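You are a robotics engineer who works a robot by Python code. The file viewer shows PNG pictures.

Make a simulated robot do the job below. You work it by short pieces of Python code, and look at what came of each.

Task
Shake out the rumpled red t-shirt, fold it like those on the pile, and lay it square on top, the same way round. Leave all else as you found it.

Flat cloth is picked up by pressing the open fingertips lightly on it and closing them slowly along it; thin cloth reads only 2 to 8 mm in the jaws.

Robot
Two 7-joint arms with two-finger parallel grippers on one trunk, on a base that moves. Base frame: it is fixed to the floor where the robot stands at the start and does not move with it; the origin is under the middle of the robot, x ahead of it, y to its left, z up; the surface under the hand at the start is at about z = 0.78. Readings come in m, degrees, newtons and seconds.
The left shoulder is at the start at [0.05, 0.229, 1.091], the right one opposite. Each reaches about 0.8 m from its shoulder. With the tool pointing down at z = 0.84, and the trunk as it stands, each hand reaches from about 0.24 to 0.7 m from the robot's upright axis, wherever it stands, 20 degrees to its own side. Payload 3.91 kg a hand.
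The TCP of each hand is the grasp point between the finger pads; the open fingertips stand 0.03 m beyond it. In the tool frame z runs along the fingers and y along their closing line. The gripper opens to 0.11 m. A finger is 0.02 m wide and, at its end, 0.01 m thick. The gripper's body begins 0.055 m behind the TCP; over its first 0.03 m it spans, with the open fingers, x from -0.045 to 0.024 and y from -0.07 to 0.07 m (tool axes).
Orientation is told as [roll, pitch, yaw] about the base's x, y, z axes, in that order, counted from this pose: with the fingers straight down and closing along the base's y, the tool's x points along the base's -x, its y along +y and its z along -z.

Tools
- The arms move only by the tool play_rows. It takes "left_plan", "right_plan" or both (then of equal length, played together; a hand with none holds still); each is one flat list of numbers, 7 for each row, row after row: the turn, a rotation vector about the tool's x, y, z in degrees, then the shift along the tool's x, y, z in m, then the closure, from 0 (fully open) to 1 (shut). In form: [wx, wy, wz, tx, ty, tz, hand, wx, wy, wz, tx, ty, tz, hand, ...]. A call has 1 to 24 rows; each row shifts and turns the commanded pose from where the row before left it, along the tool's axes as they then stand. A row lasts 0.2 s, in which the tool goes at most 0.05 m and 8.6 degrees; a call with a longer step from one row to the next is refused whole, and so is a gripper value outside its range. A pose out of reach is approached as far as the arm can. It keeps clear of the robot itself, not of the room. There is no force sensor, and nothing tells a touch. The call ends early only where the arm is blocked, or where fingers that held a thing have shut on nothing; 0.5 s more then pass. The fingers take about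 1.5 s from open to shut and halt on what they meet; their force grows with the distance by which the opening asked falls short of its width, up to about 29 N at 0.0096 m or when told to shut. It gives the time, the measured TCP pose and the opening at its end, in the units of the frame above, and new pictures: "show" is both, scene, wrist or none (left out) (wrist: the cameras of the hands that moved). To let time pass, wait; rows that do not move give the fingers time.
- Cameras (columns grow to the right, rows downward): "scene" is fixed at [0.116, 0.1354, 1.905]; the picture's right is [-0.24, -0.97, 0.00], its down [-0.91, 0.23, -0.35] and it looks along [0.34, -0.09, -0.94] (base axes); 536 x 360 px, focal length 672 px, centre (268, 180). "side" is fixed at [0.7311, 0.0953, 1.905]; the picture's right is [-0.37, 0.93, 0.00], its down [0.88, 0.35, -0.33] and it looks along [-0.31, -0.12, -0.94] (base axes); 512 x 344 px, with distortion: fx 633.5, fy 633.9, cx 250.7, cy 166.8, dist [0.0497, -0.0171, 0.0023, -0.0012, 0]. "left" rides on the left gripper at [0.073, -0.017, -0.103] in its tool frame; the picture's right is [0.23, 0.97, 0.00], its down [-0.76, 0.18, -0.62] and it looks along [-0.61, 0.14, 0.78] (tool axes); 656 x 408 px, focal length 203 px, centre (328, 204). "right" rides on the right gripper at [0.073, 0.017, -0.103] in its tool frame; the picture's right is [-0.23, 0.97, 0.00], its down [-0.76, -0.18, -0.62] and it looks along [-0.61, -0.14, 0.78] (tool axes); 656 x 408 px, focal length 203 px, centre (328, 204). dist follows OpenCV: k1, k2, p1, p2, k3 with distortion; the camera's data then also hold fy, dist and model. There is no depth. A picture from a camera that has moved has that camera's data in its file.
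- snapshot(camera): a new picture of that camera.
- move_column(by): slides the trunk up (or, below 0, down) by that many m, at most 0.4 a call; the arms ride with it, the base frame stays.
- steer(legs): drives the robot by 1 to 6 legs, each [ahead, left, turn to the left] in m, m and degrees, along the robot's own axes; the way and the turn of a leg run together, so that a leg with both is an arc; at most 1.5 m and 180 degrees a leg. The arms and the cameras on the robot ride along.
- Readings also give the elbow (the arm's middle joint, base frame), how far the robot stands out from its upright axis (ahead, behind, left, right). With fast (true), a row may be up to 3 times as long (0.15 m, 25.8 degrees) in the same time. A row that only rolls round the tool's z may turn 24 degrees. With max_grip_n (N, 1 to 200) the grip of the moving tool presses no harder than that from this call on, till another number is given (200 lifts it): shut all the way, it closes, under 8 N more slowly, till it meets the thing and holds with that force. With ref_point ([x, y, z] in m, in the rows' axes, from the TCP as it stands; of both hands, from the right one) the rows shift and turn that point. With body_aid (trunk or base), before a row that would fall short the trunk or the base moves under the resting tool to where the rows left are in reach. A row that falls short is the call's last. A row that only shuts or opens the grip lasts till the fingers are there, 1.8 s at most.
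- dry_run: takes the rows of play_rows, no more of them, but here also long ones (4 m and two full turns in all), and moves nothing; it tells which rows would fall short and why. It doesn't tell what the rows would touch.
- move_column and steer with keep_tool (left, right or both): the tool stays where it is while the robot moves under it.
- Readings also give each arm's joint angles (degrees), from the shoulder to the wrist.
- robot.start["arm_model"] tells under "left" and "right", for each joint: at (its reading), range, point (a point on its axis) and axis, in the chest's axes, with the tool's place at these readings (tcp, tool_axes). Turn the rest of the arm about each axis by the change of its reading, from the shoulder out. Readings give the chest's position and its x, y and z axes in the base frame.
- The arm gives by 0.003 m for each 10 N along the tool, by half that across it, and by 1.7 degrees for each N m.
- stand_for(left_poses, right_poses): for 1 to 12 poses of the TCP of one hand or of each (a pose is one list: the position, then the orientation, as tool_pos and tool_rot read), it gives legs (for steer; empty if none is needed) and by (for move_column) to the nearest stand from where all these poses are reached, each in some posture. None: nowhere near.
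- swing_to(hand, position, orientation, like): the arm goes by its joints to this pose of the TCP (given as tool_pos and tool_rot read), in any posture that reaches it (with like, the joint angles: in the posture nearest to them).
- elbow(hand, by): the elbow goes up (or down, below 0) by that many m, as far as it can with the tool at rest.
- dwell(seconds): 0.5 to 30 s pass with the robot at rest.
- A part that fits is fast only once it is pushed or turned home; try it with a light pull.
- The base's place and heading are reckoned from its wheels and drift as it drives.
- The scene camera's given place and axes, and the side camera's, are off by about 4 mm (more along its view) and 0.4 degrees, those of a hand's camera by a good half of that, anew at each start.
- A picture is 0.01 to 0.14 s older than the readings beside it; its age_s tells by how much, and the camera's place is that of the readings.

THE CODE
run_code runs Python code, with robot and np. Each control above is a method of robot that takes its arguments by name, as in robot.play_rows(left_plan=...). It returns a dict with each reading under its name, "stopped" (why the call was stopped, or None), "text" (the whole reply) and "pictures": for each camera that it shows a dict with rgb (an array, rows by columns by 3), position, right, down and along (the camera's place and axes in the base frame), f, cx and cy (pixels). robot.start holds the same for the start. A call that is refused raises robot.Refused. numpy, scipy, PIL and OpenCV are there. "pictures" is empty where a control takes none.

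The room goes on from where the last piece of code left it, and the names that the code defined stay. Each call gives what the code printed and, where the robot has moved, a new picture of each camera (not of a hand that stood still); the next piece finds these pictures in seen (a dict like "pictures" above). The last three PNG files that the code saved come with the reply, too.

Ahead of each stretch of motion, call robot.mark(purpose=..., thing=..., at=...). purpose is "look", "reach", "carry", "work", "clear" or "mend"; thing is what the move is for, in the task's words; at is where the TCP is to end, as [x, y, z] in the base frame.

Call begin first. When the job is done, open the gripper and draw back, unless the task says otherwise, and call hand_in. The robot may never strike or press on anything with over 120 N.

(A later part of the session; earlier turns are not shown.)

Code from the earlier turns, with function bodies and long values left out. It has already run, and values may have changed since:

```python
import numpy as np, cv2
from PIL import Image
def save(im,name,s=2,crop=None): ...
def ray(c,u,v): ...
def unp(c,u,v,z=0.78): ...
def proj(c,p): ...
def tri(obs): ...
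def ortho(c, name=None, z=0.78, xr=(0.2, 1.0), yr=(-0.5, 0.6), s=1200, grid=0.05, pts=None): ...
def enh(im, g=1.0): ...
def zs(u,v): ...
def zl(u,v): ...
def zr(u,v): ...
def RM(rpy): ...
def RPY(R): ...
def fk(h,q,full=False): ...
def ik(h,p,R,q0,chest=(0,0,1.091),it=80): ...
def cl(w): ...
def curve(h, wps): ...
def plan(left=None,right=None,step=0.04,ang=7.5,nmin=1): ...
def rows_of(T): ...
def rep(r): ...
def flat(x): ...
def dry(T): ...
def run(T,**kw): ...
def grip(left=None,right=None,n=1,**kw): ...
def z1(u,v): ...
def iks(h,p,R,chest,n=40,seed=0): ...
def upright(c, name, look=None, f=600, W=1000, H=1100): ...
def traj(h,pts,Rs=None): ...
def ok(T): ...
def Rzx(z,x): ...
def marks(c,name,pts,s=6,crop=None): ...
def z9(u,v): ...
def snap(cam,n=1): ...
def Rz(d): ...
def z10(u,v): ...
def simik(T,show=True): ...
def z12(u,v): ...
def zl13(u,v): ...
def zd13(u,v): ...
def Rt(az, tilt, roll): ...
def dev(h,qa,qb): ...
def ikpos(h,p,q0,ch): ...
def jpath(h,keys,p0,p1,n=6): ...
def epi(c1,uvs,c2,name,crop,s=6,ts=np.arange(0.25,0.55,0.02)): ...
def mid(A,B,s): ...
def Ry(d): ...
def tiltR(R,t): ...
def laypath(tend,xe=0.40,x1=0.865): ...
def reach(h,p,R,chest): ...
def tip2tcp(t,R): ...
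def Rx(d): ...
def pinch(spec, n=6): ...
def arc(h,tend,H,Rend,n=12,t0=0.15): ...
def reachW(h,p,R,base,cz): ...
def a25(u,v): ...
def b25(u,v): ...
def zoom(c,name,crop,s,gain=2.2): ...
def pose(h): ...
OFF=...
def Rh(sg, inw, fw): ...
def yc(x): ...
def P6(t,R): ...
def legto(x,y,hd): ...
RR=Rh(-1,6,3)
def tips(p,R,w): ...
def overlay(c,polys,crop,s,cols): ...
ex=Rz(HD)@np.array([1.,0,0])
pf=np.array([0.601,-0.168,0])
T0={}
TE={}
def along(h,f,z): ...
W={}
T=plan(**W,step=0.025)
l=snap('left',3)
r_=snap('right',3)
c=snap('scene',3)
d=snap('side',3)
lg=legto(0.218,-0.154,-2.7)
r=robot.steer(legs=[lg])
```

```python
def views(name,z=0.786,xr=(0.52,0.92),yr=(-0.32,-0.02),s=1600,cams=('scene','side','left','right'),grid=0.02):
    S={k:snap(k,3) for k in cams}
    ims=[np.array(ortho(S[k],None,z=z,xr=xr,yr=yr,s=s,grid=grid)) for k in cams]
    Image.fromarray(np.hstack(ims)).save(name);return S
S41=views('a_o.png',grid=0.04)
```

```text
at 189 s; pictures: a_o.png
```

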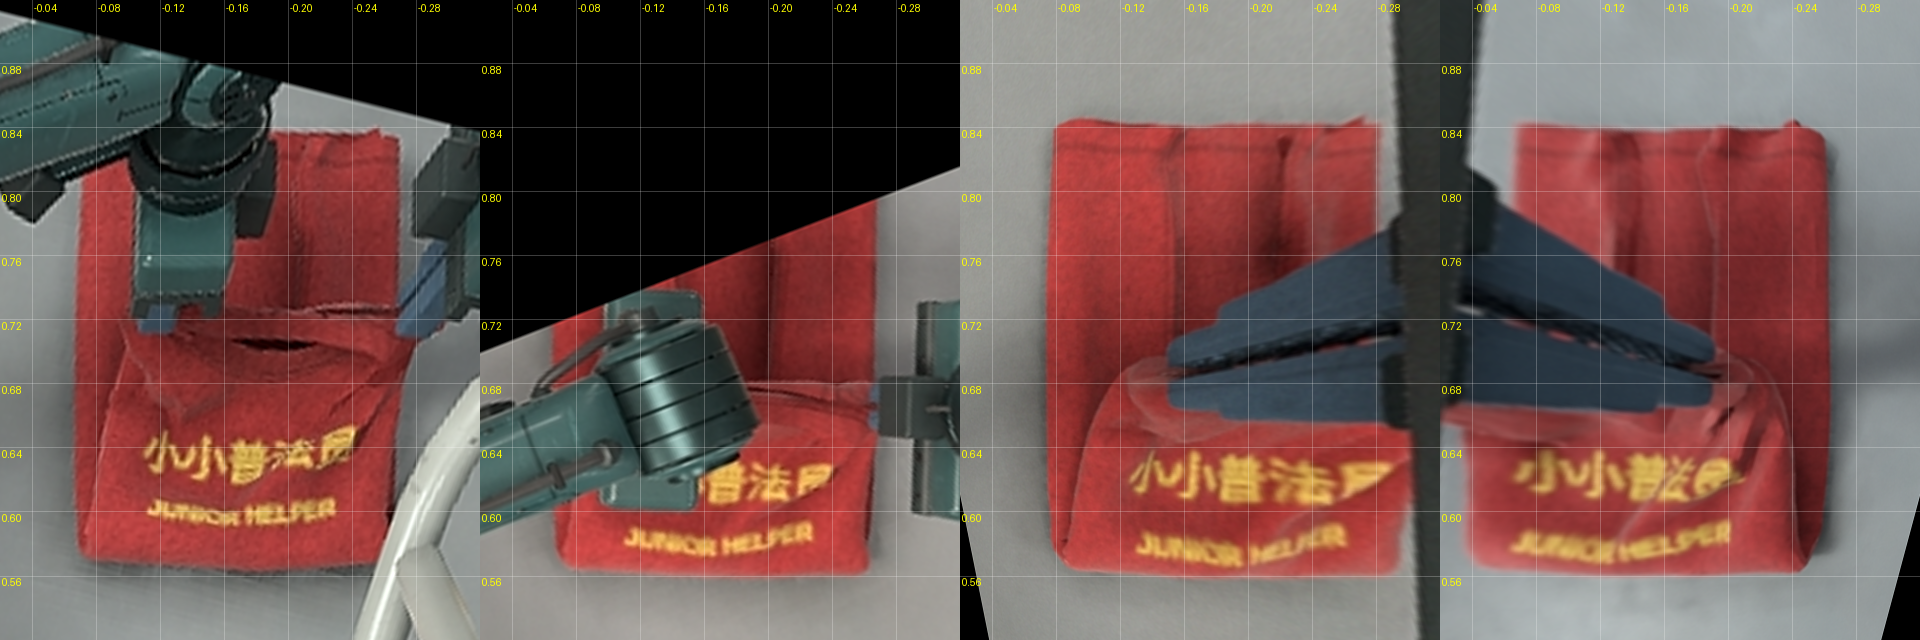

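```python
EL=np.array([0.812,-0.103,0.810]);ER=np.array([0.803,-0.246,0.810])
W={}
for h,sg,E in(('left',1,EL),('right',-1,ER)):
    p,R=pose(h);t=p+0.03*R[:,2];W[h]=[]
    for f,z,fw in((0.45,0.862,-6),(0.82,0.838,-8),(1.0,0.810,-9)):
        q=t+(E-t)*f;q[2]=z;Rr=Rh(sg,6,fw);W[h].append((tip2tcp(q,Rr),Rr,1.0))
T=plan(**W,step=0.02)
if ok(T):
    r=run(T)
    S42=views('a_o.png',z=0.792,grid=0.04)
```

```text
8 rows: every row is in reach
t 191.0 stopped None base [0.2214, -0.1553, -2.4] chest [0.22, -0.1552, 1.1309]
  left [0.8165, -0.1003, 0.8399] [-8.8, -5.9, -91.7] w 0.0034 q [78.8, 3.7, -87.1, 33.0, 91.7, -86.6, -61.1]
  right [0.807, -0.2489, 0.8398] [8.9, -6.1, 86.8] w 0.0039 q [79.9, 2.8, -91.1, 33.4, 95.7, -85.2, -59.9]
  err left [-0.0003 -0.0002  0.0004]
  err right [-0.0005  0.0004  0.0003]
at 191 s; pictures: scene, right, left, side, a_o.png
```

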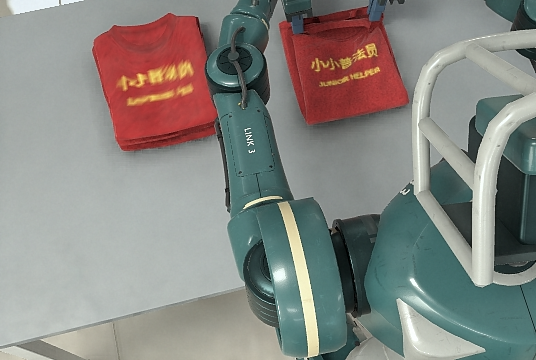

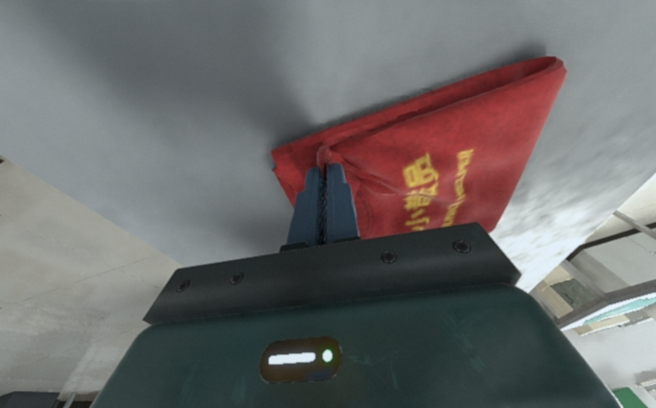

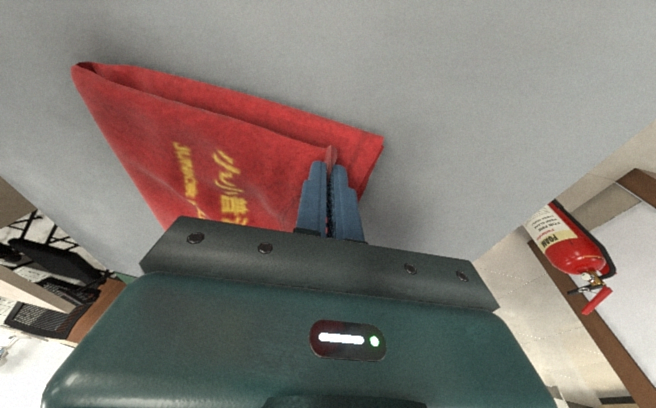

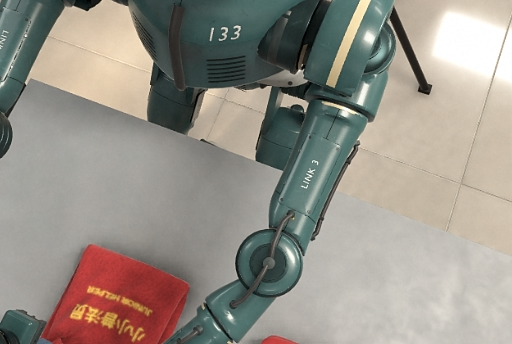

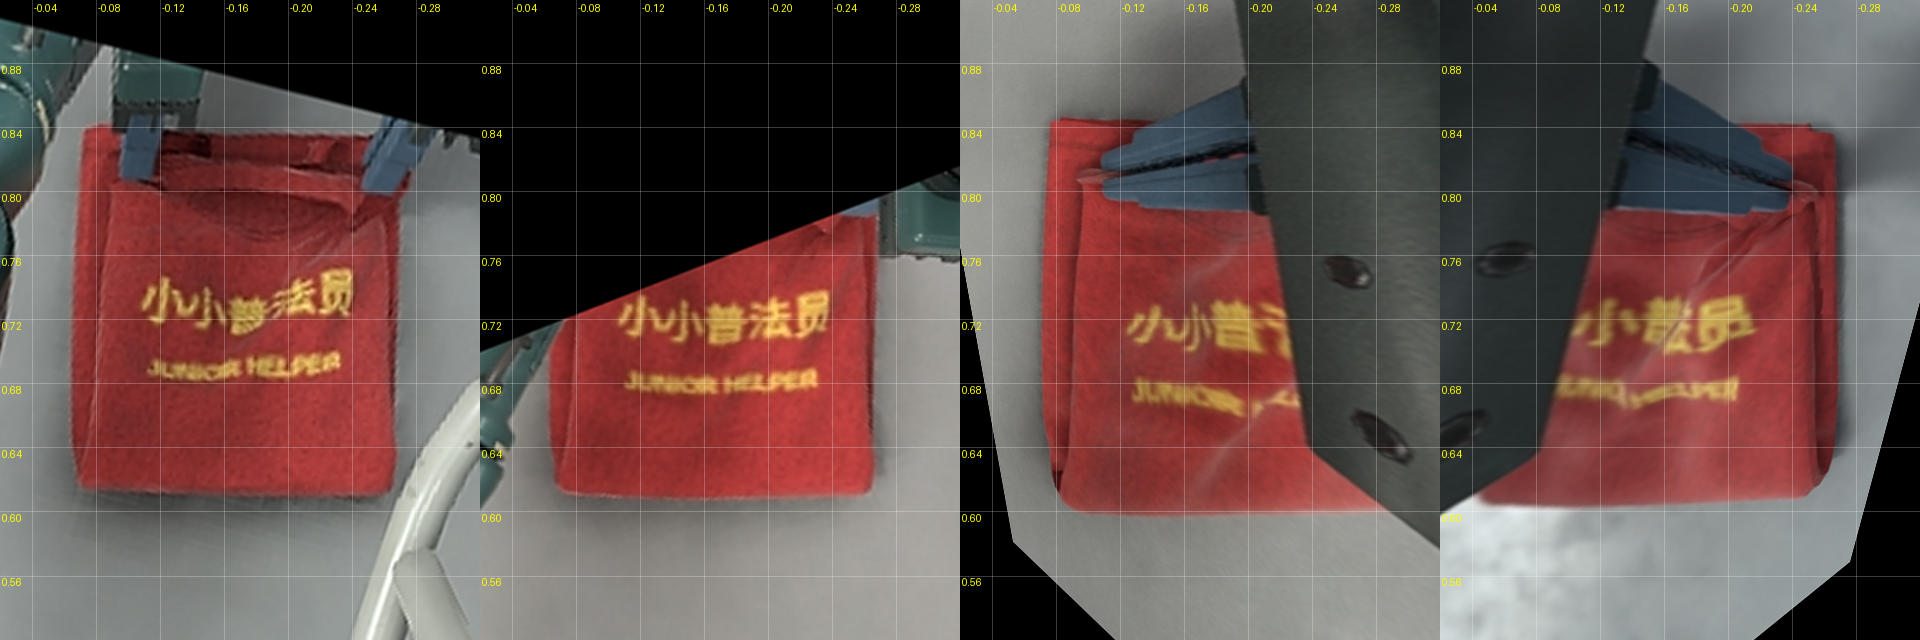

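```python
Image.fromarray(np.hstack([overlay(S42[k],[],(255,110,405,250),6,[]) for k in('left','right')])).save('a_t.png')
zoom(S42['scene'],'a_s.png',(265,0,425,135),8)
```

```text
at 191 s; pictures: a_t.png, a_s.png
```

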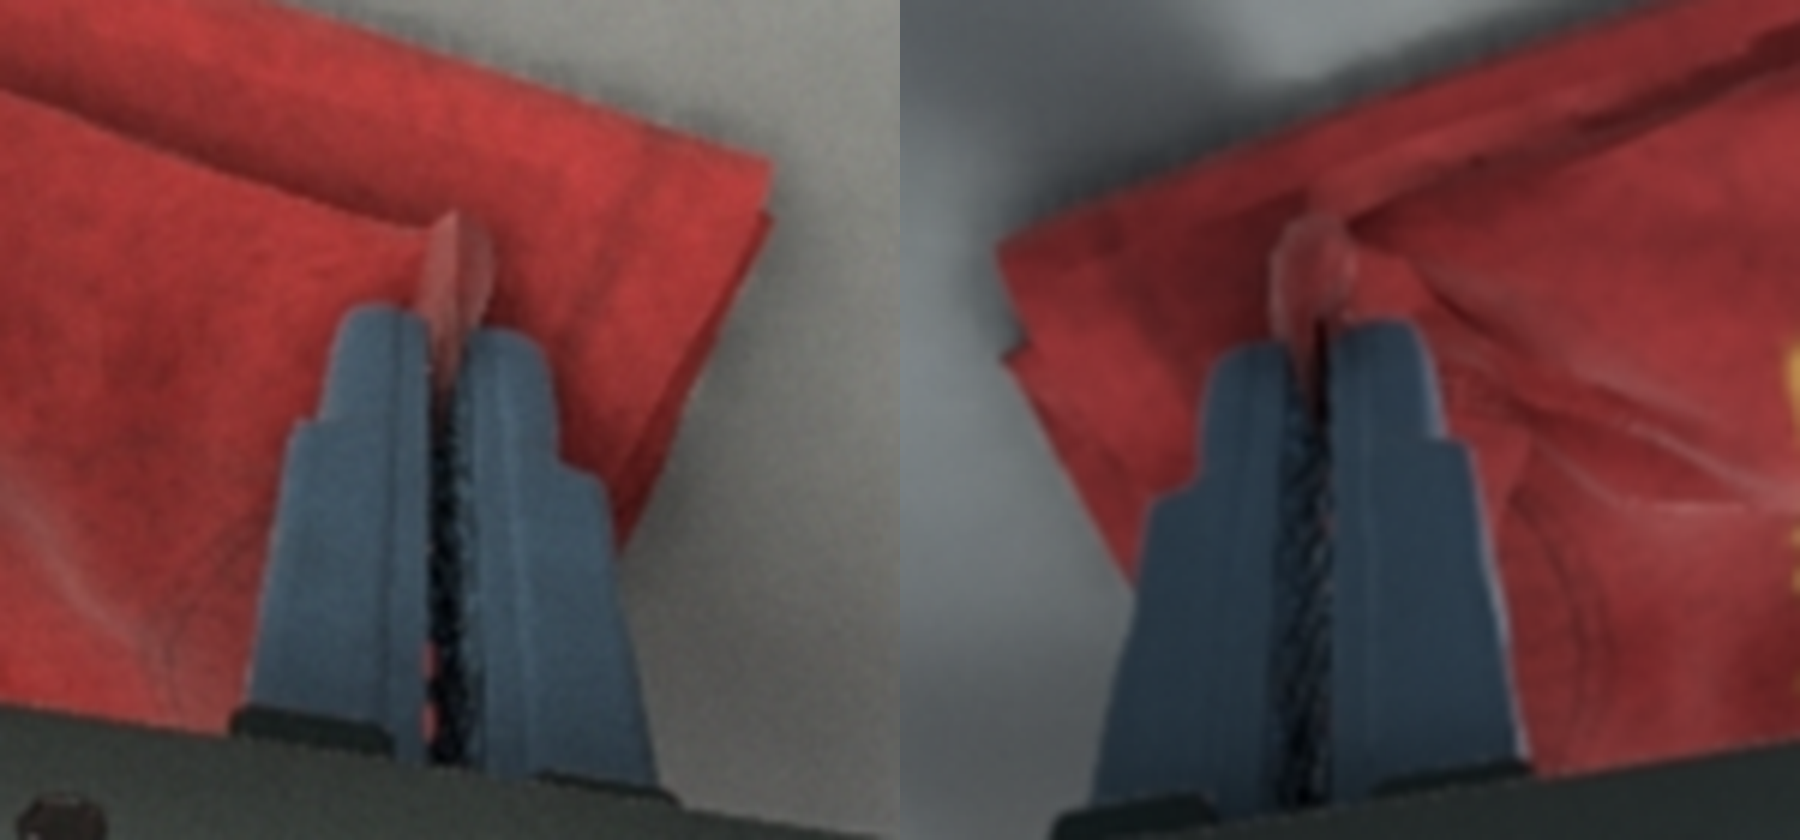

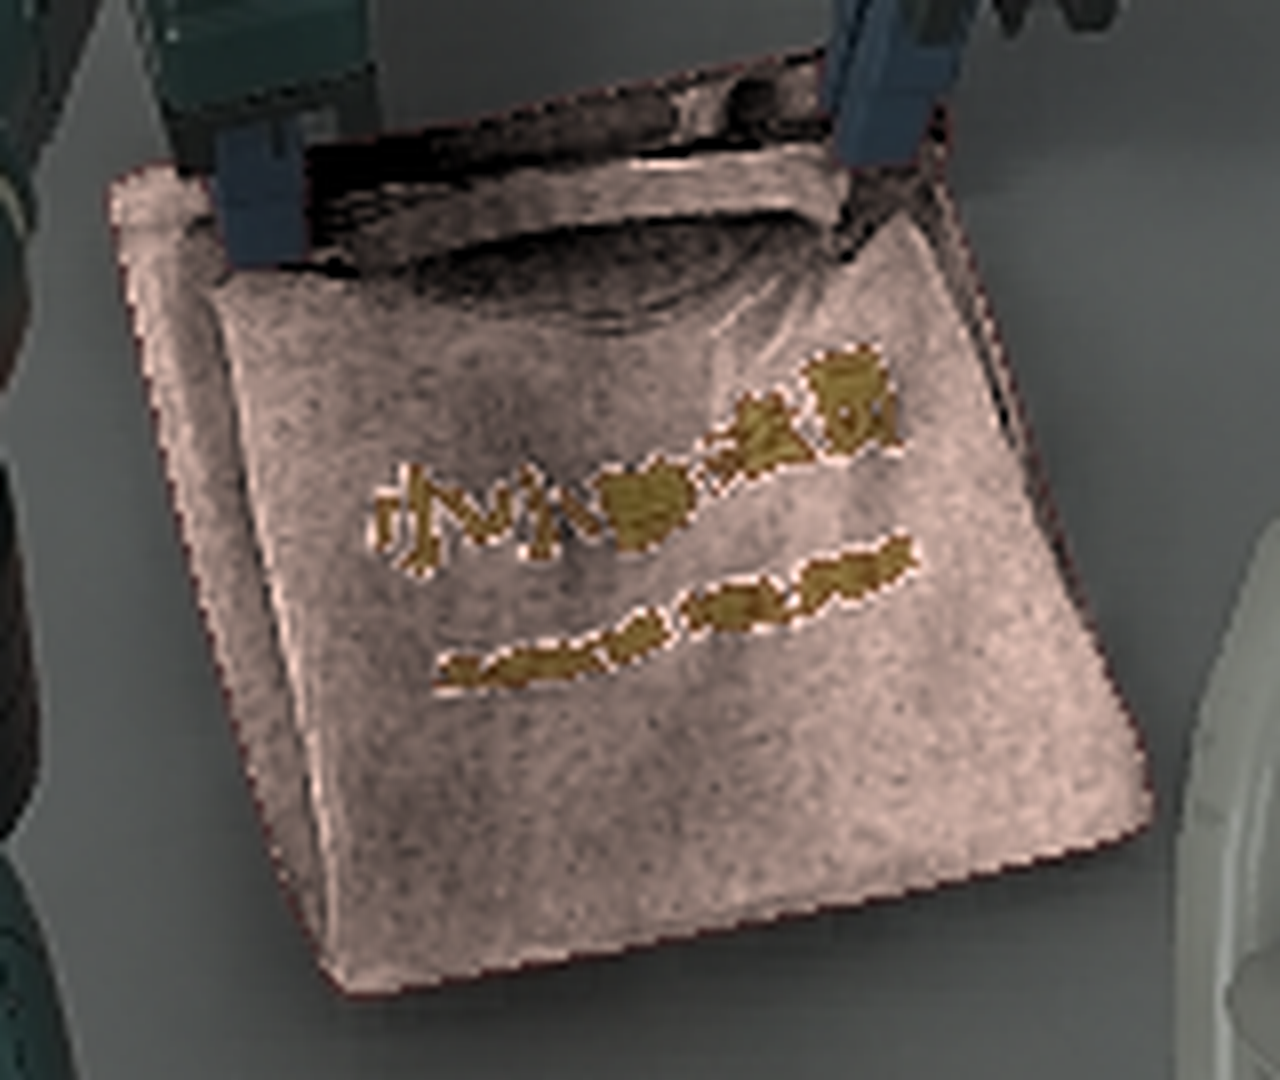

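```python
EL=np.array([0.813,-0.094,0.799]);ER=np.array([0.805,-0.241,0.799])
W={h:[(tip2tcp(E,Rh(sg,6,-9)),Rh(sg,6,-9),1.0)] for h,sg,E in(('left',1,EL),('right',-1,ER))}
T=plan(**W,step=0.008)
if ok(T):
    r=run(T)
    W={h:[(tip2tcp(E+ex*0.017+[0,0,0.002],Rh(sg,6,-4)),Rh(sg,6,-4),cl(0.04))] for h,sg,E in(('left',1,EL),('right',-1,ER))}
    T=plan(**W,step=0.005)
    if ok(T):
        r=run(T)
        S43=views('a_o.png',z=0.795,grid=0.04)
        Image.fromarray(np.hstack([overlay(S43[k],[],(245,110,405,250),6,[]) for k in('left','right')])).save('a_t.png')
```

```text
2 rows: every row is in reach
t 192.1 stopped None base [0.2214, -0.1553, -2.4] chest [0.2199, -0.1554, 1.1309]
  left [0.8178, -0.0915, 0.829] [-9.3, -6.0, -91.6] w 0.0034 q [77.8, 3.7, -87.0, 30.9, 91.4, -86.2, -63.1]
  right [0.81, -0.2448, 0.8293] [9.0, -5.8, 86.2] w 0.0039 q [78.9, -0.4, -91.1, 27.6, 95.2, -84.8, -61.9]
  err left [ 0.     -0.0004  0.0005]
  err right [ 0.0005 -0.0005  0.0008]
3 rows: every row is in reach
t 193.6 stopped None base [0.2214, -0.1553, -2.4] chest [0.2203, -0.1553, 1.1308]
  left [0.8326, -0.0912, 0.8298] [-4.0, -5.8, -92.0] w 0.0398 q [78.1, 5.0, -87.2, 33.8, 89.0, -81.8, -61.7]
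  right [0.8237, -0.2441, 0.8296] [4.2, -5.8, 87.2] w 0.0398 q [79.2, 0.6, -91.3, 30.1, 93.0, -80.7, -61.1]
  err left [ 0.0004  0.0005 -0.001 ]
  err right [-0.0002  0.0009 -0.0012]
at 194 s; pictures: scene, right, left, side, a_o.png, a_t.png
```

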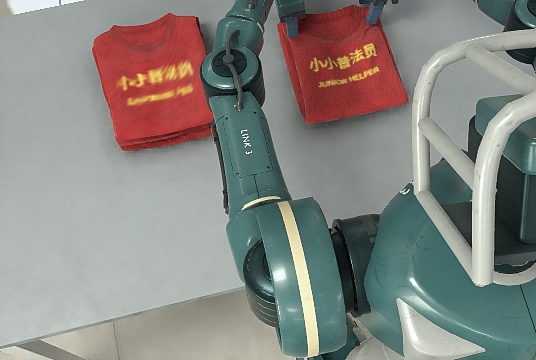

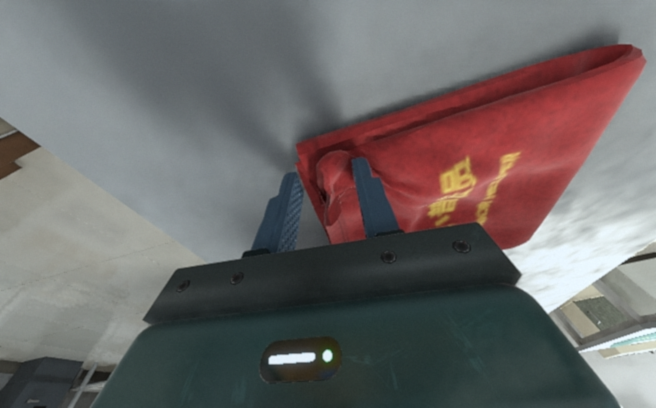

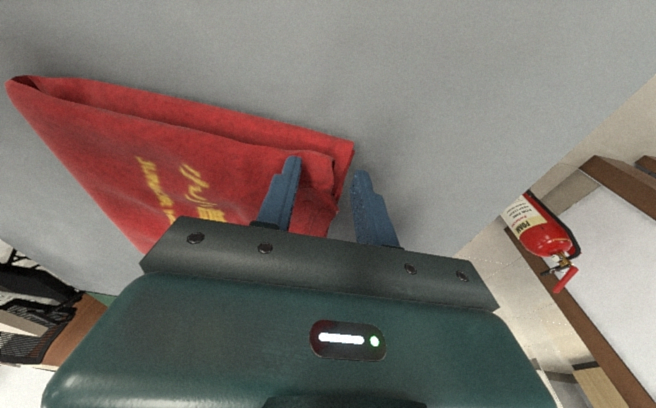

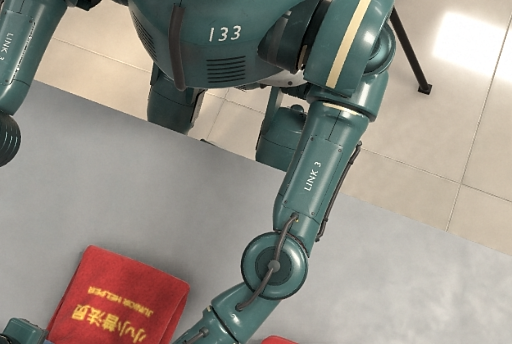

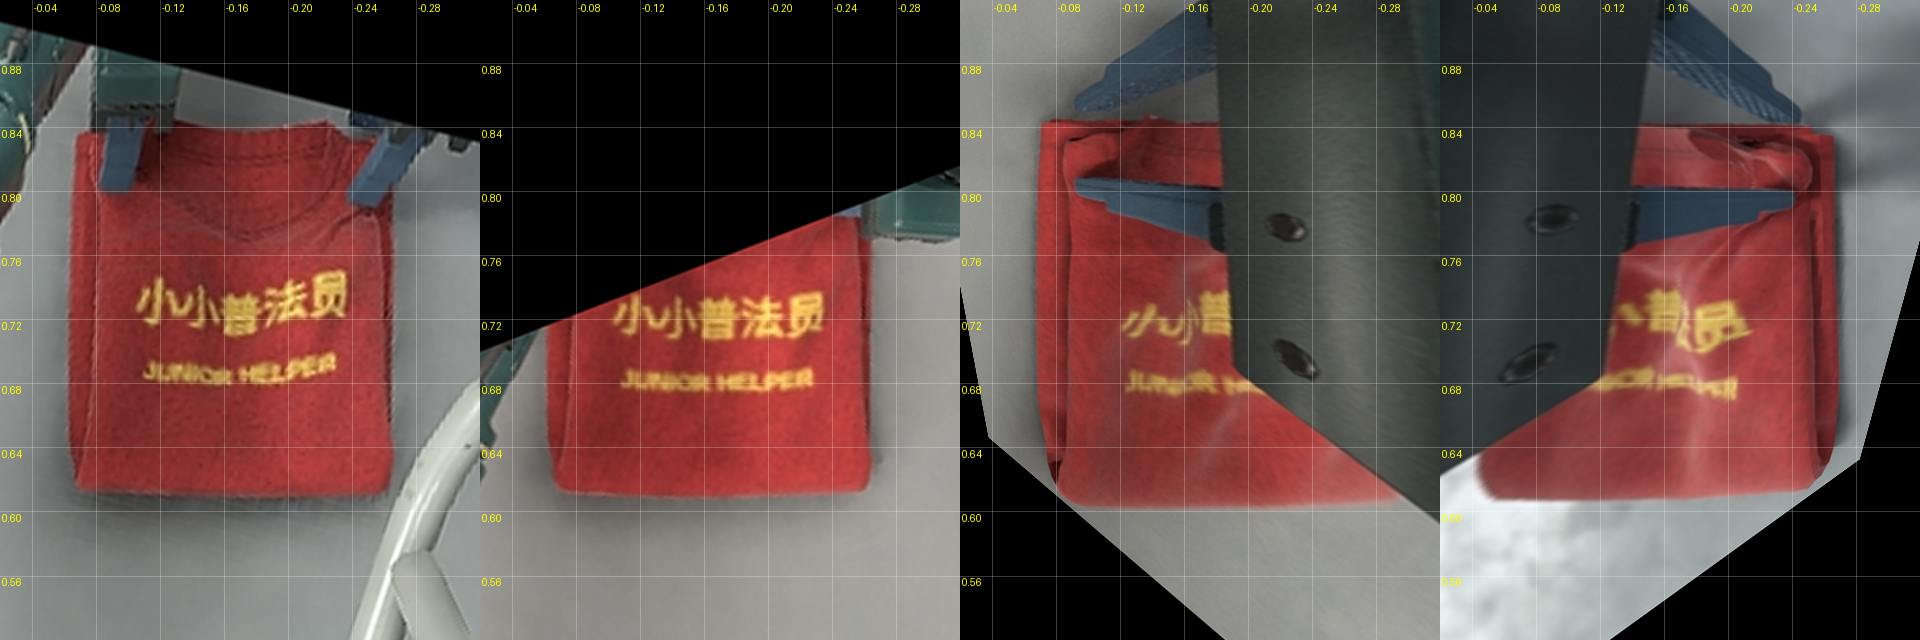

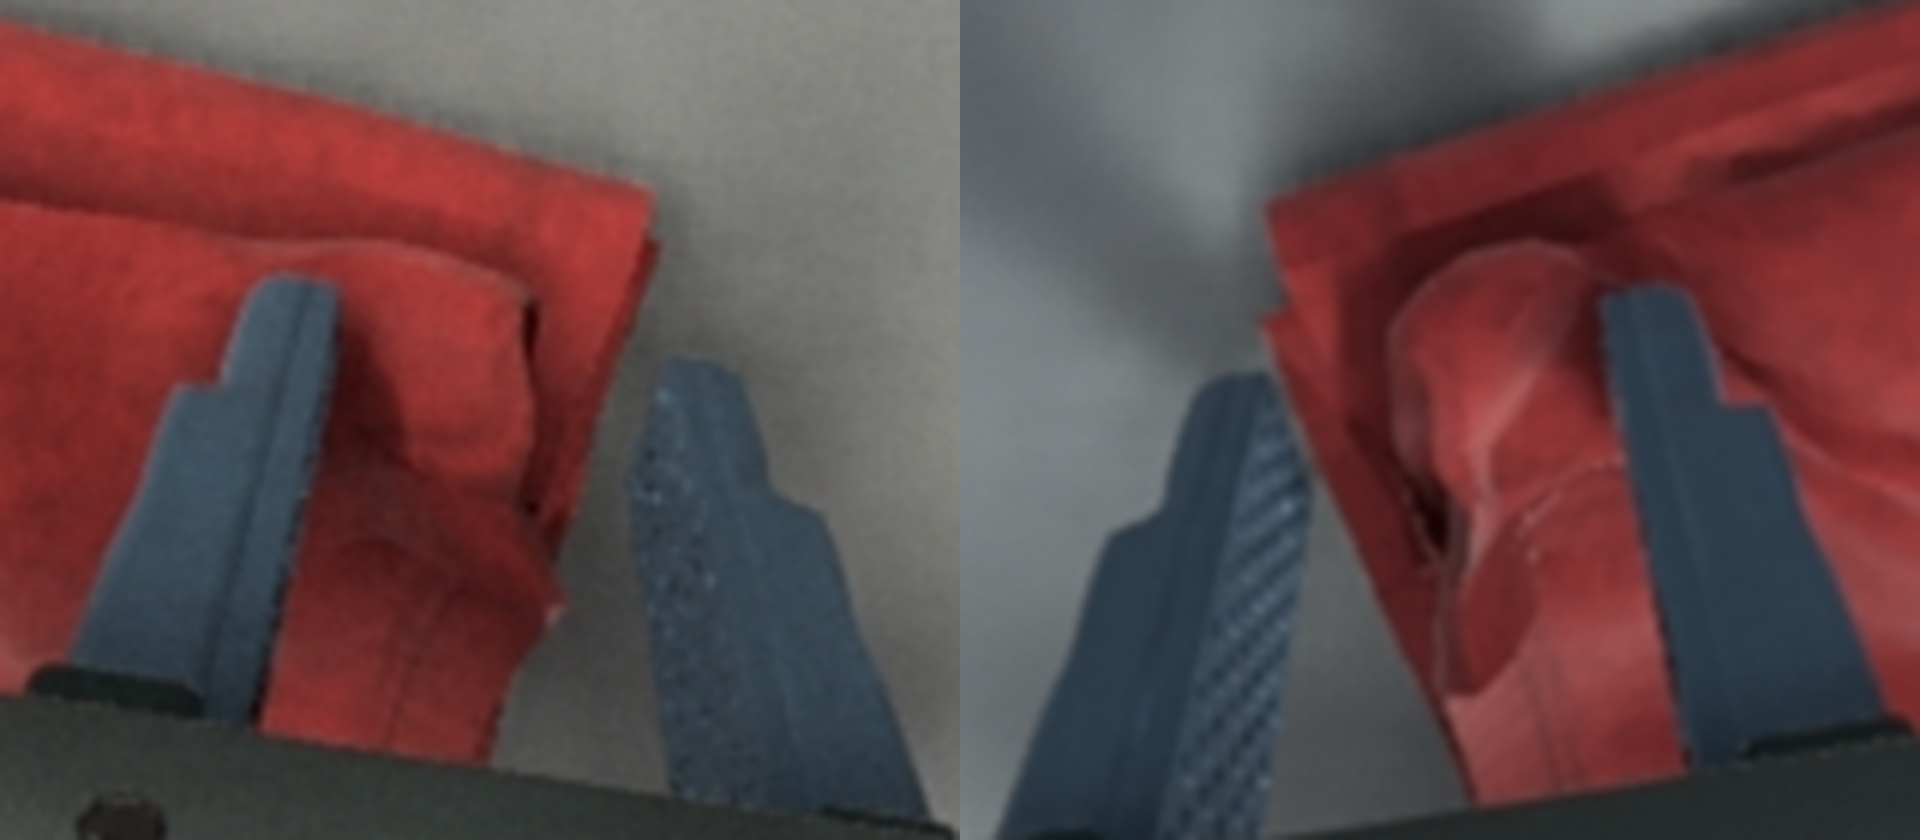

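```python
def Rs(sg,inw,fw,hd=-0.7):
    # closing along y, camera on the robot's side
    return Rz(hd)@Ry(-fw)@Rx(-sg*inw)@RM((0,0,0))
SL=Rs(1,13,0);SR=Rs(-1,13,0)
print(SL[:,2],SR[:,2])
W={}
for h,sg,Rg,y in(('left',1,SL,-0.088),('right',-1,SR,-0.252)):
    p,R=pose(h);t=p+0.03*R[:,2]
    R1=mid(R,Rg,0.04);R2=mid(R,Rg,0.5)
    W[h]=[(tip2tcp(t+[0.002,0,0.03],R1),R1,cl(0.042)),(tip2tcp([0.812,y,0.842],R2),R2,cl(0.046)),(tip2tcp([0.796,y,0.826],Rg),Rg,cl(0.046))]
T=plan(**W,step=0.02,ang=8.3)
robot.mark(purpose='reach',thing='side edges of the folded red t-shirt',at=[0.796,-0.258,0.817])
if ok(T):
    simik(T);r=run(T)
    S44=views('a_o.png',z=0.795,grid=0.04)
```

```text
[-0.00274823 -0.22493427 -0.97437006] [ 0.00274823  0.22493427 -0.97437006]
13 rows: every row is in reach
left (array([ 78.,  -2., -87.,  24.,  89., -82., -67.]), 0.0)
left (array([ 81.,  -0., -86.,  28.,  90., -85., -58.]), 0.0)
left (array([ 81.,   4., -85.,  35.,  91., -85., -40.]), 0.0)
left (array([ 81.,   9., -85.,  44.,  91., -84., -21.]), 0.0)
left (array([ 80.,  12., -85.,  50.,  91., -82.,  -3.]), 0.0)
left (array([ 79.,  15., -84.,  55.,  91., -80.,  15.]), 0.0)
left (array([ 78.,  17., -85.,  59.,  90., -78.,  32.]), 0.0)
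left (array([ 78.,  18., -85.,  61.,  89., -77.,  41.]), 0.0)
right (array([ 79.,   7., -91.,  38.,  93., -80., -57.]), 0.0)
right (array([ 82.,   8., -90.,  40.,  94., -83., -50.]), 0.0)
right (array([ 82.,  11., -90.,  44.,  95., -83., -34.]), 0.0)
right (array([ 82.,  14., -90.,  49.,  95., -82., -18.]), 0.0)
right (array([ 82.,  17., -89.,  53.,  96., -80.,  -1.]), 0.0)
right (array([ 82.,  19., -90.,  58.,  95., -78.,  15.]), 0.0)
right (array([ 81.,  21., -90.,  62.,  94., -75.,  32.]), 0.0)
right (array([ 80.,  22., -90.,  64.,  94., -74.,  40.]), 0.0)
t 196.7 stopped None base [0.2214, -0.1553, -2.4] chest [0.2203, -0.1553, 1.1304]
  left [0.7959, -0.0812, 0.8548] [-13.3, 0.0, -0.4] w 0.0459 q [79.3, 22.7, -88.5, 65.3, 91.8, -74.2, 43.1]
  right [0.7952, -0.2599, 0.8549] [13.4, 0.1, -0.9] w 0.0459 q [82.3, 18.4, -94.0, 60.0, 97.5, -72.4, 38.2]
  err left [-0.0002  0.0001 -0.0004]
  err right [-0.0007 -0.0012 -0.0003]
at 197 s; pictures: scene, right, left, side, a_o.png
```

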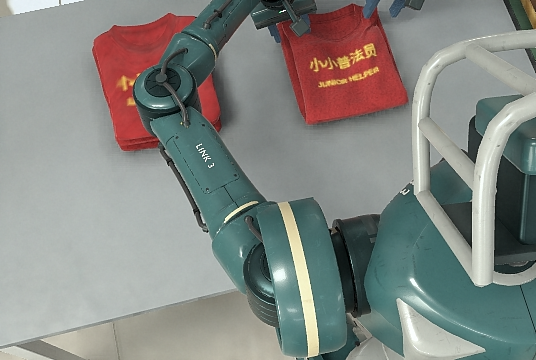

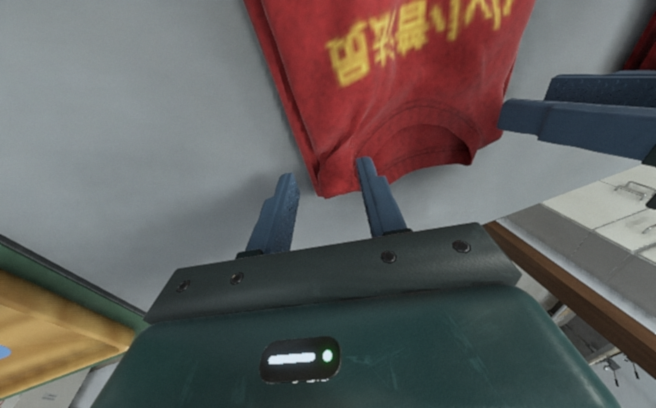

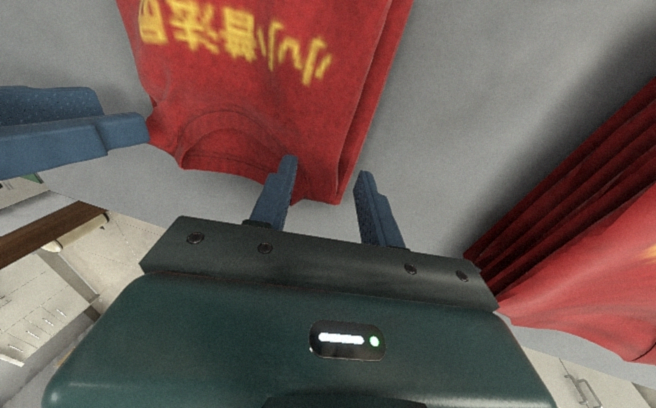

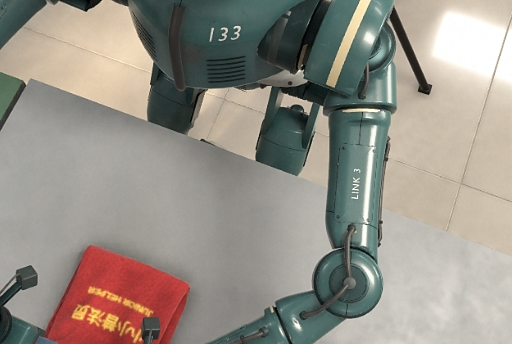

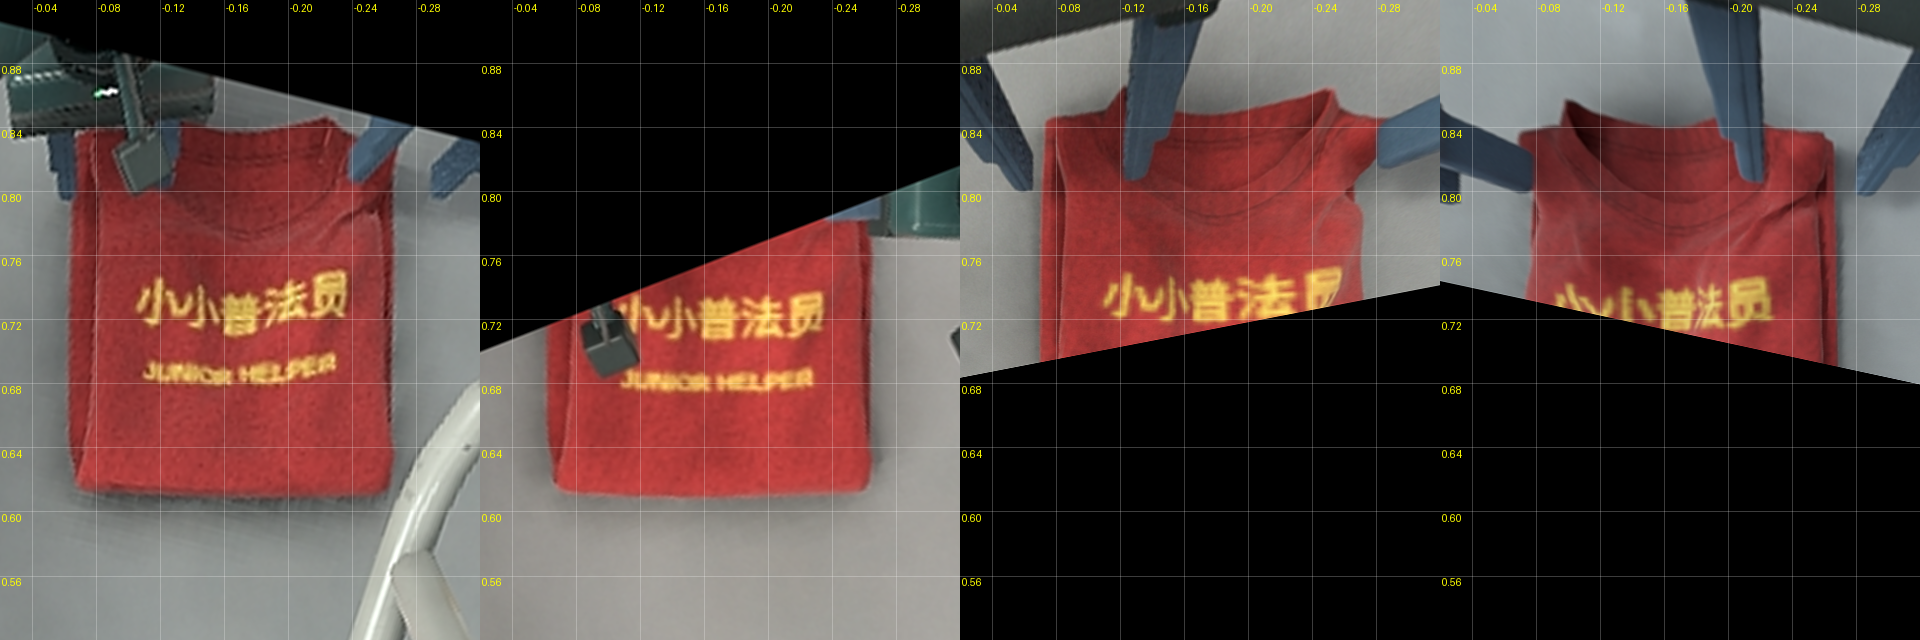

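```python
GL=np.array([0.793,-0.088,0.7878]);GRt=np.array([0.791,-0.251,0.7878])
ims=[]
for h,G,Rg in(('left',GL,SL),('right',GRt,SR)):
    p,R=pose(h)
    ims.append(overlay(S44[h],[tips(p,R,0.046),tips(tip2tcp(G,Rg),Rg,0.046)],(250,80,410,230),6,[(0,255,0),(255,255,0)]))
    print(tips(tip2tcp(G,Rg),Rg,0.046).round(4)[:,1:3])
Image.fromarray(np.hstack(ims)).save('a_t.png')
U=upright(S44['left'],'a_u.png',look=[0.82,0.10,0.81],f=1100,W=1200,H=800)
```

```text
[[[ 0.8033 -0.0657  0.7826]
  [ 0.8034 -0.056   0.7804]]

 [[ 0.8027 -0.1105  0.793 ]
  [ 0.8026 -0.1203  0.7952]]]
[[[ 0.8013 -0.2287  0.793 ]
  [ 0.8014 -0.219   0.7952]]

 [[ 0.8007 -0.2735  0.7826]
  [ 0.8006 -0.2833  0.7804]]]
at 197 s; pictures: a_t.png, a_u.png
```

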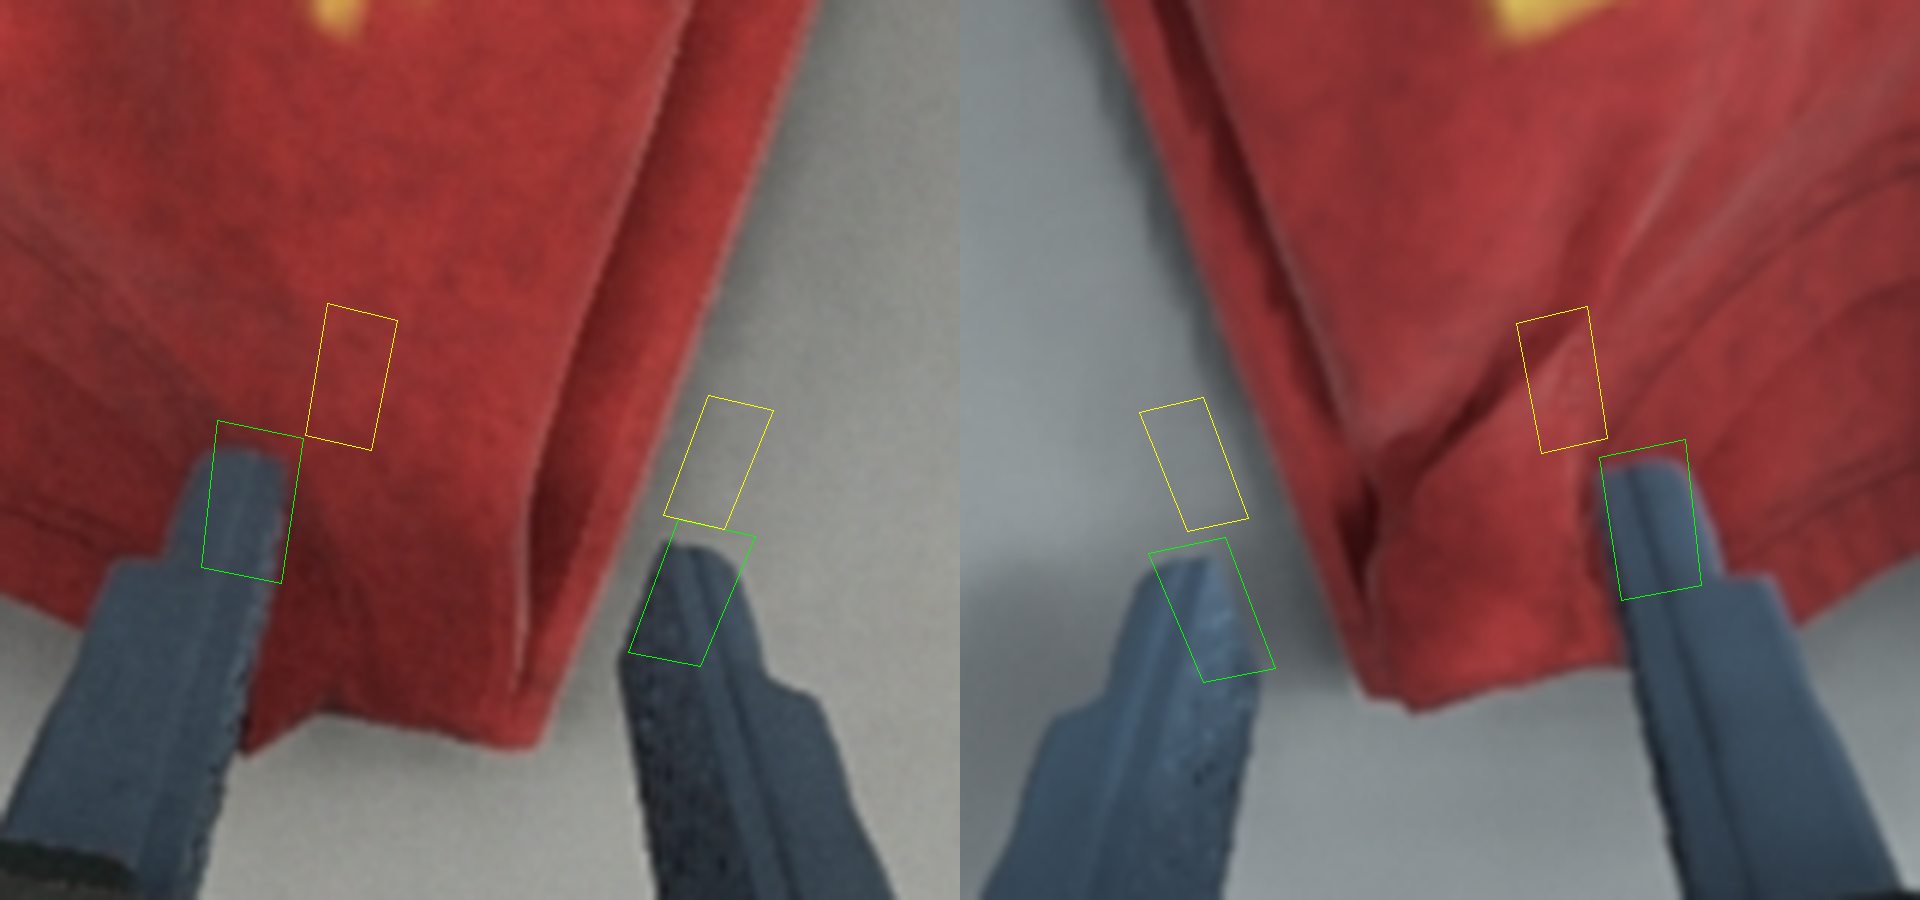

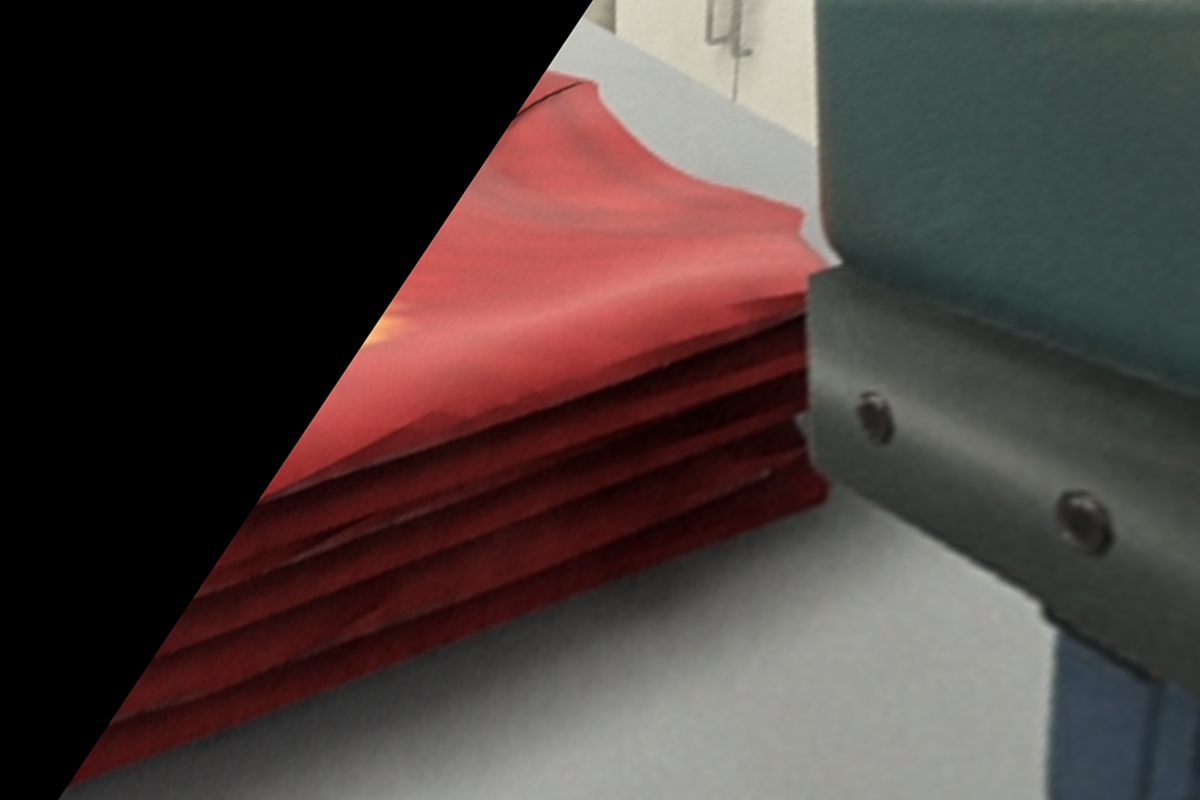

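```python
GL=np.array([0.793,-0.090,0.7868]);GRt=np.array([0.791,-0.246,0.7868])
pl=tip2tcp(GL,SL);pr=tip2tcp(GRt,SR)
T=plan(left=[(pl+[0,0,0.018],SL,cl(0.046)),(pl,SL,cl(0.046))],right=[(pr+[0,0,0.018],SR,cl(0.046)),(pr,SR,cl(0.046))],step=0.012)
if ok(T):
    r=run(T)
    for h,p in(('left',pl),('right',pr)):
        OFF[h]=np.array([0,0,p[2]-r[h+'_tool_pos'][2]])
    l=snap('left',2);r_=snap('right',2)
    Image.fromarray(np.hstack([overlay(c,[],(250,100,410,240),6,[]) for c in(l,r_)])).save('a_t.png')
```

```text
4 rows: every row is in reach
t 197.9 stopped None base [0.2214, -0.1553, -2.4] chest [0.2196, -0.1553, 1.1306]
  left [0.7933, -0.083, 0.8191] [-12.8, -0.1, -1.0] w 0.0456 q [75.8, 21.3, -89.1, 62.9, 89.8, -71.5, 41.4]
  right [0.7902, -0.2524, 0.8162] [12.7, 0.0, -0.6] w 0.0459 q [78.5, 16.4, -94.8, 57.8, 95.1, -69.4, 37.7]
  err left [0.0002 0.0003 0.0031]
  err right [-0.0007  0.0003  0.0002]
at 198 s; pictures: scene, right, left, side, a_t.png
```

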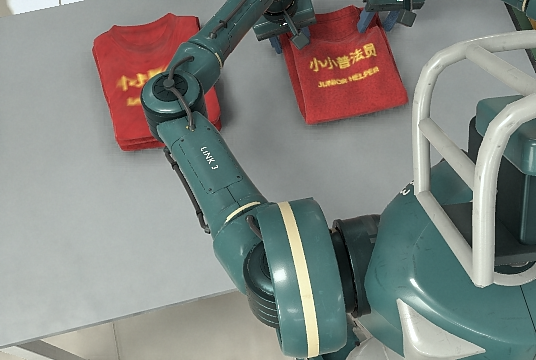

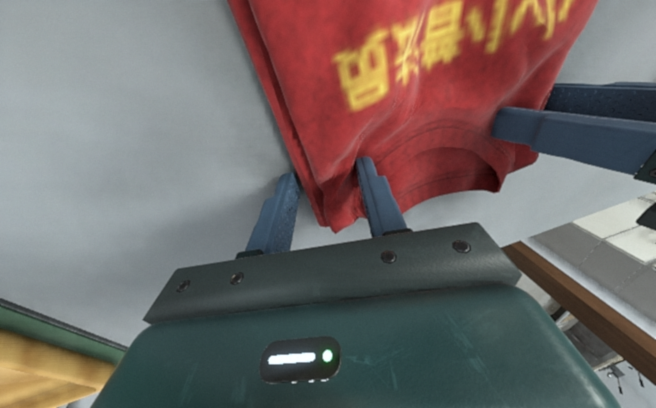

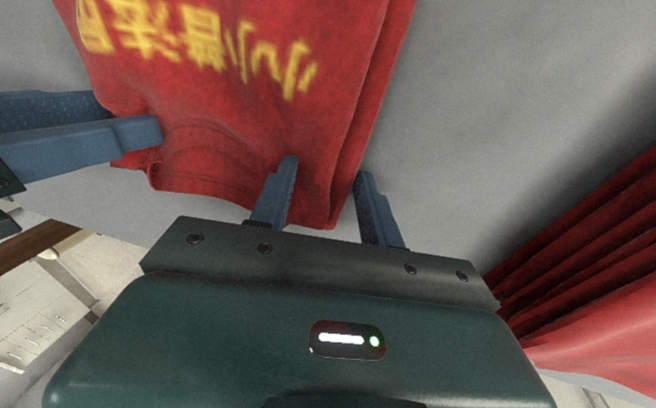

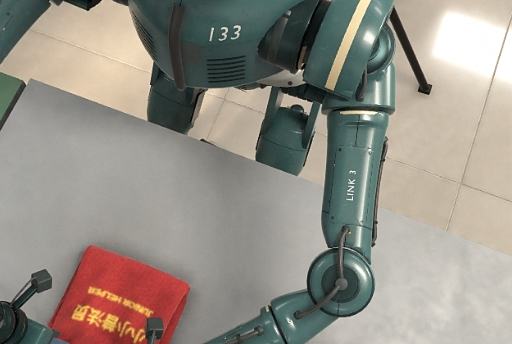

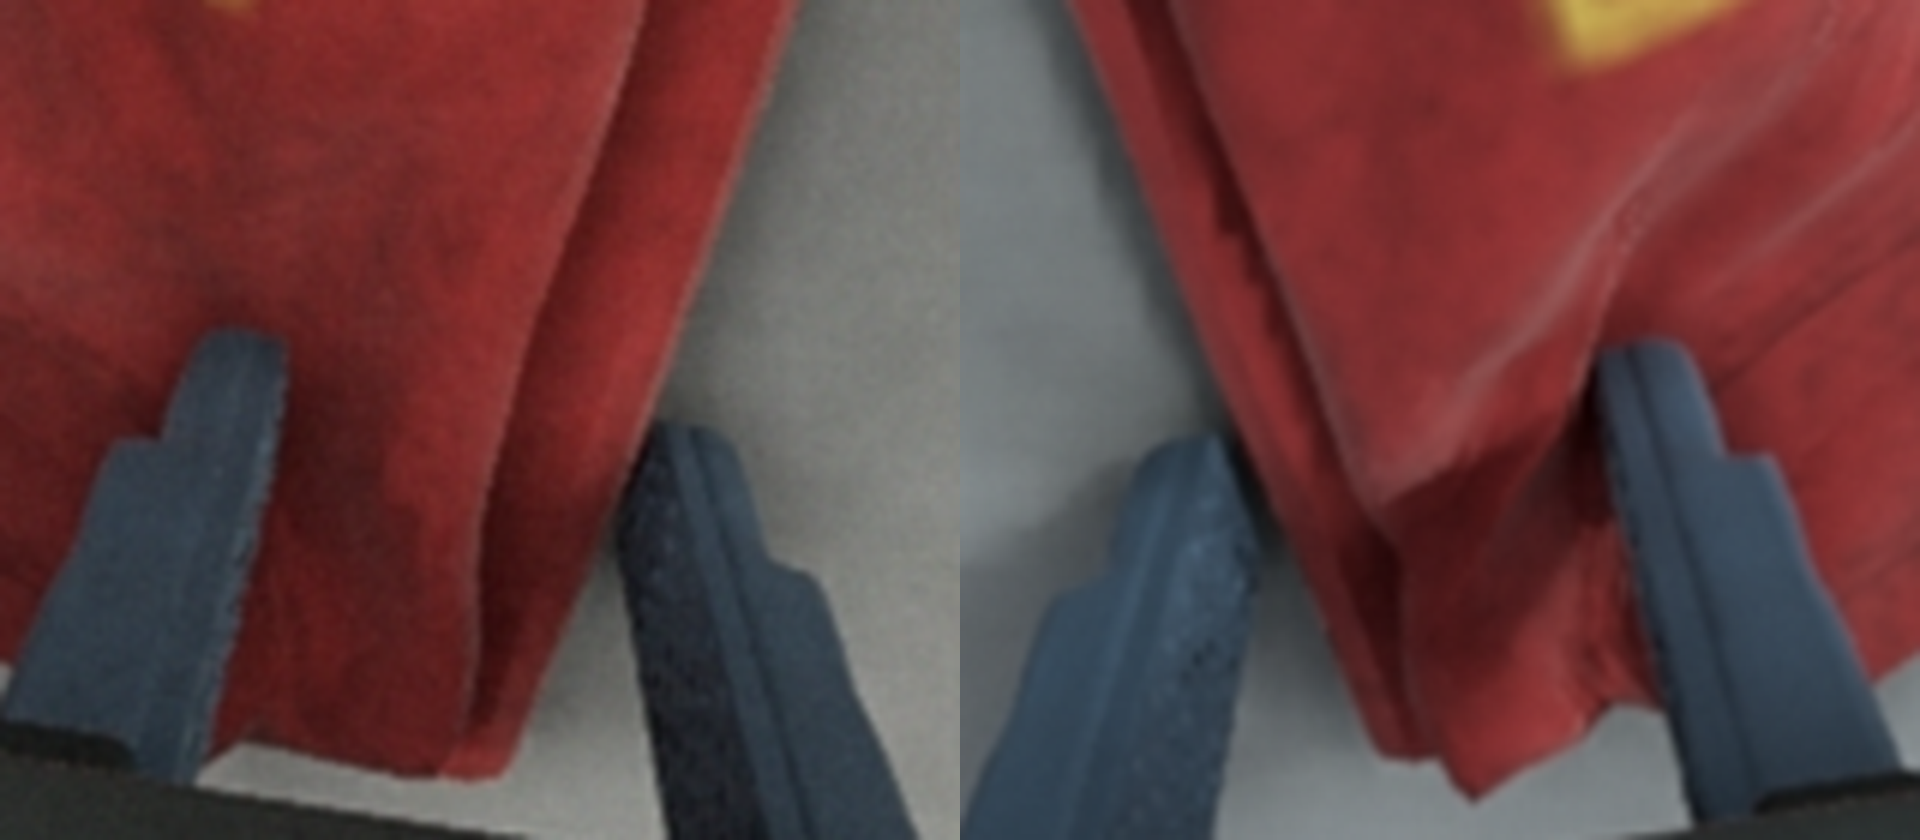

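```python
r=pinch({'left':(np.array([0,-0.0165,0.002]),0.0),'right':(np.array([0,0.0165,0.002]),-0.0028)},n=7)
l=snap('left',2);r_=snap('right',2)
Image.fromarray(np.hstack([overlay(c,[],(250,100,410,240),6,[]) for c in(l,r_)])).save('a_t.png')
```

```text
t 200.2 stopped None base [0.2214, -0.1553, -2.4] chest [0.2195, -0.1552, 1.1305]
  left [0.7932, -0.0995, 0.821] [-13.1, -0.1, -0.7] w 0.009 q [75.8, 19.1, -88.7, 61.7, 89.4, -71.6, 42.7]
  right [0.7915, -0.2367, 0.8179] [13.0, -0.4, -0.6] w 0.007 q [78.3, 14.5, -94.3, 56.9, 94.5, -69.1, 38.8]
  err left [-0.0001  0.      0.003 ]
  err right [ 0.0013 -0.0008  0.0027]
at 200 s; pictures: scene, right, left, side, a_t.png
```

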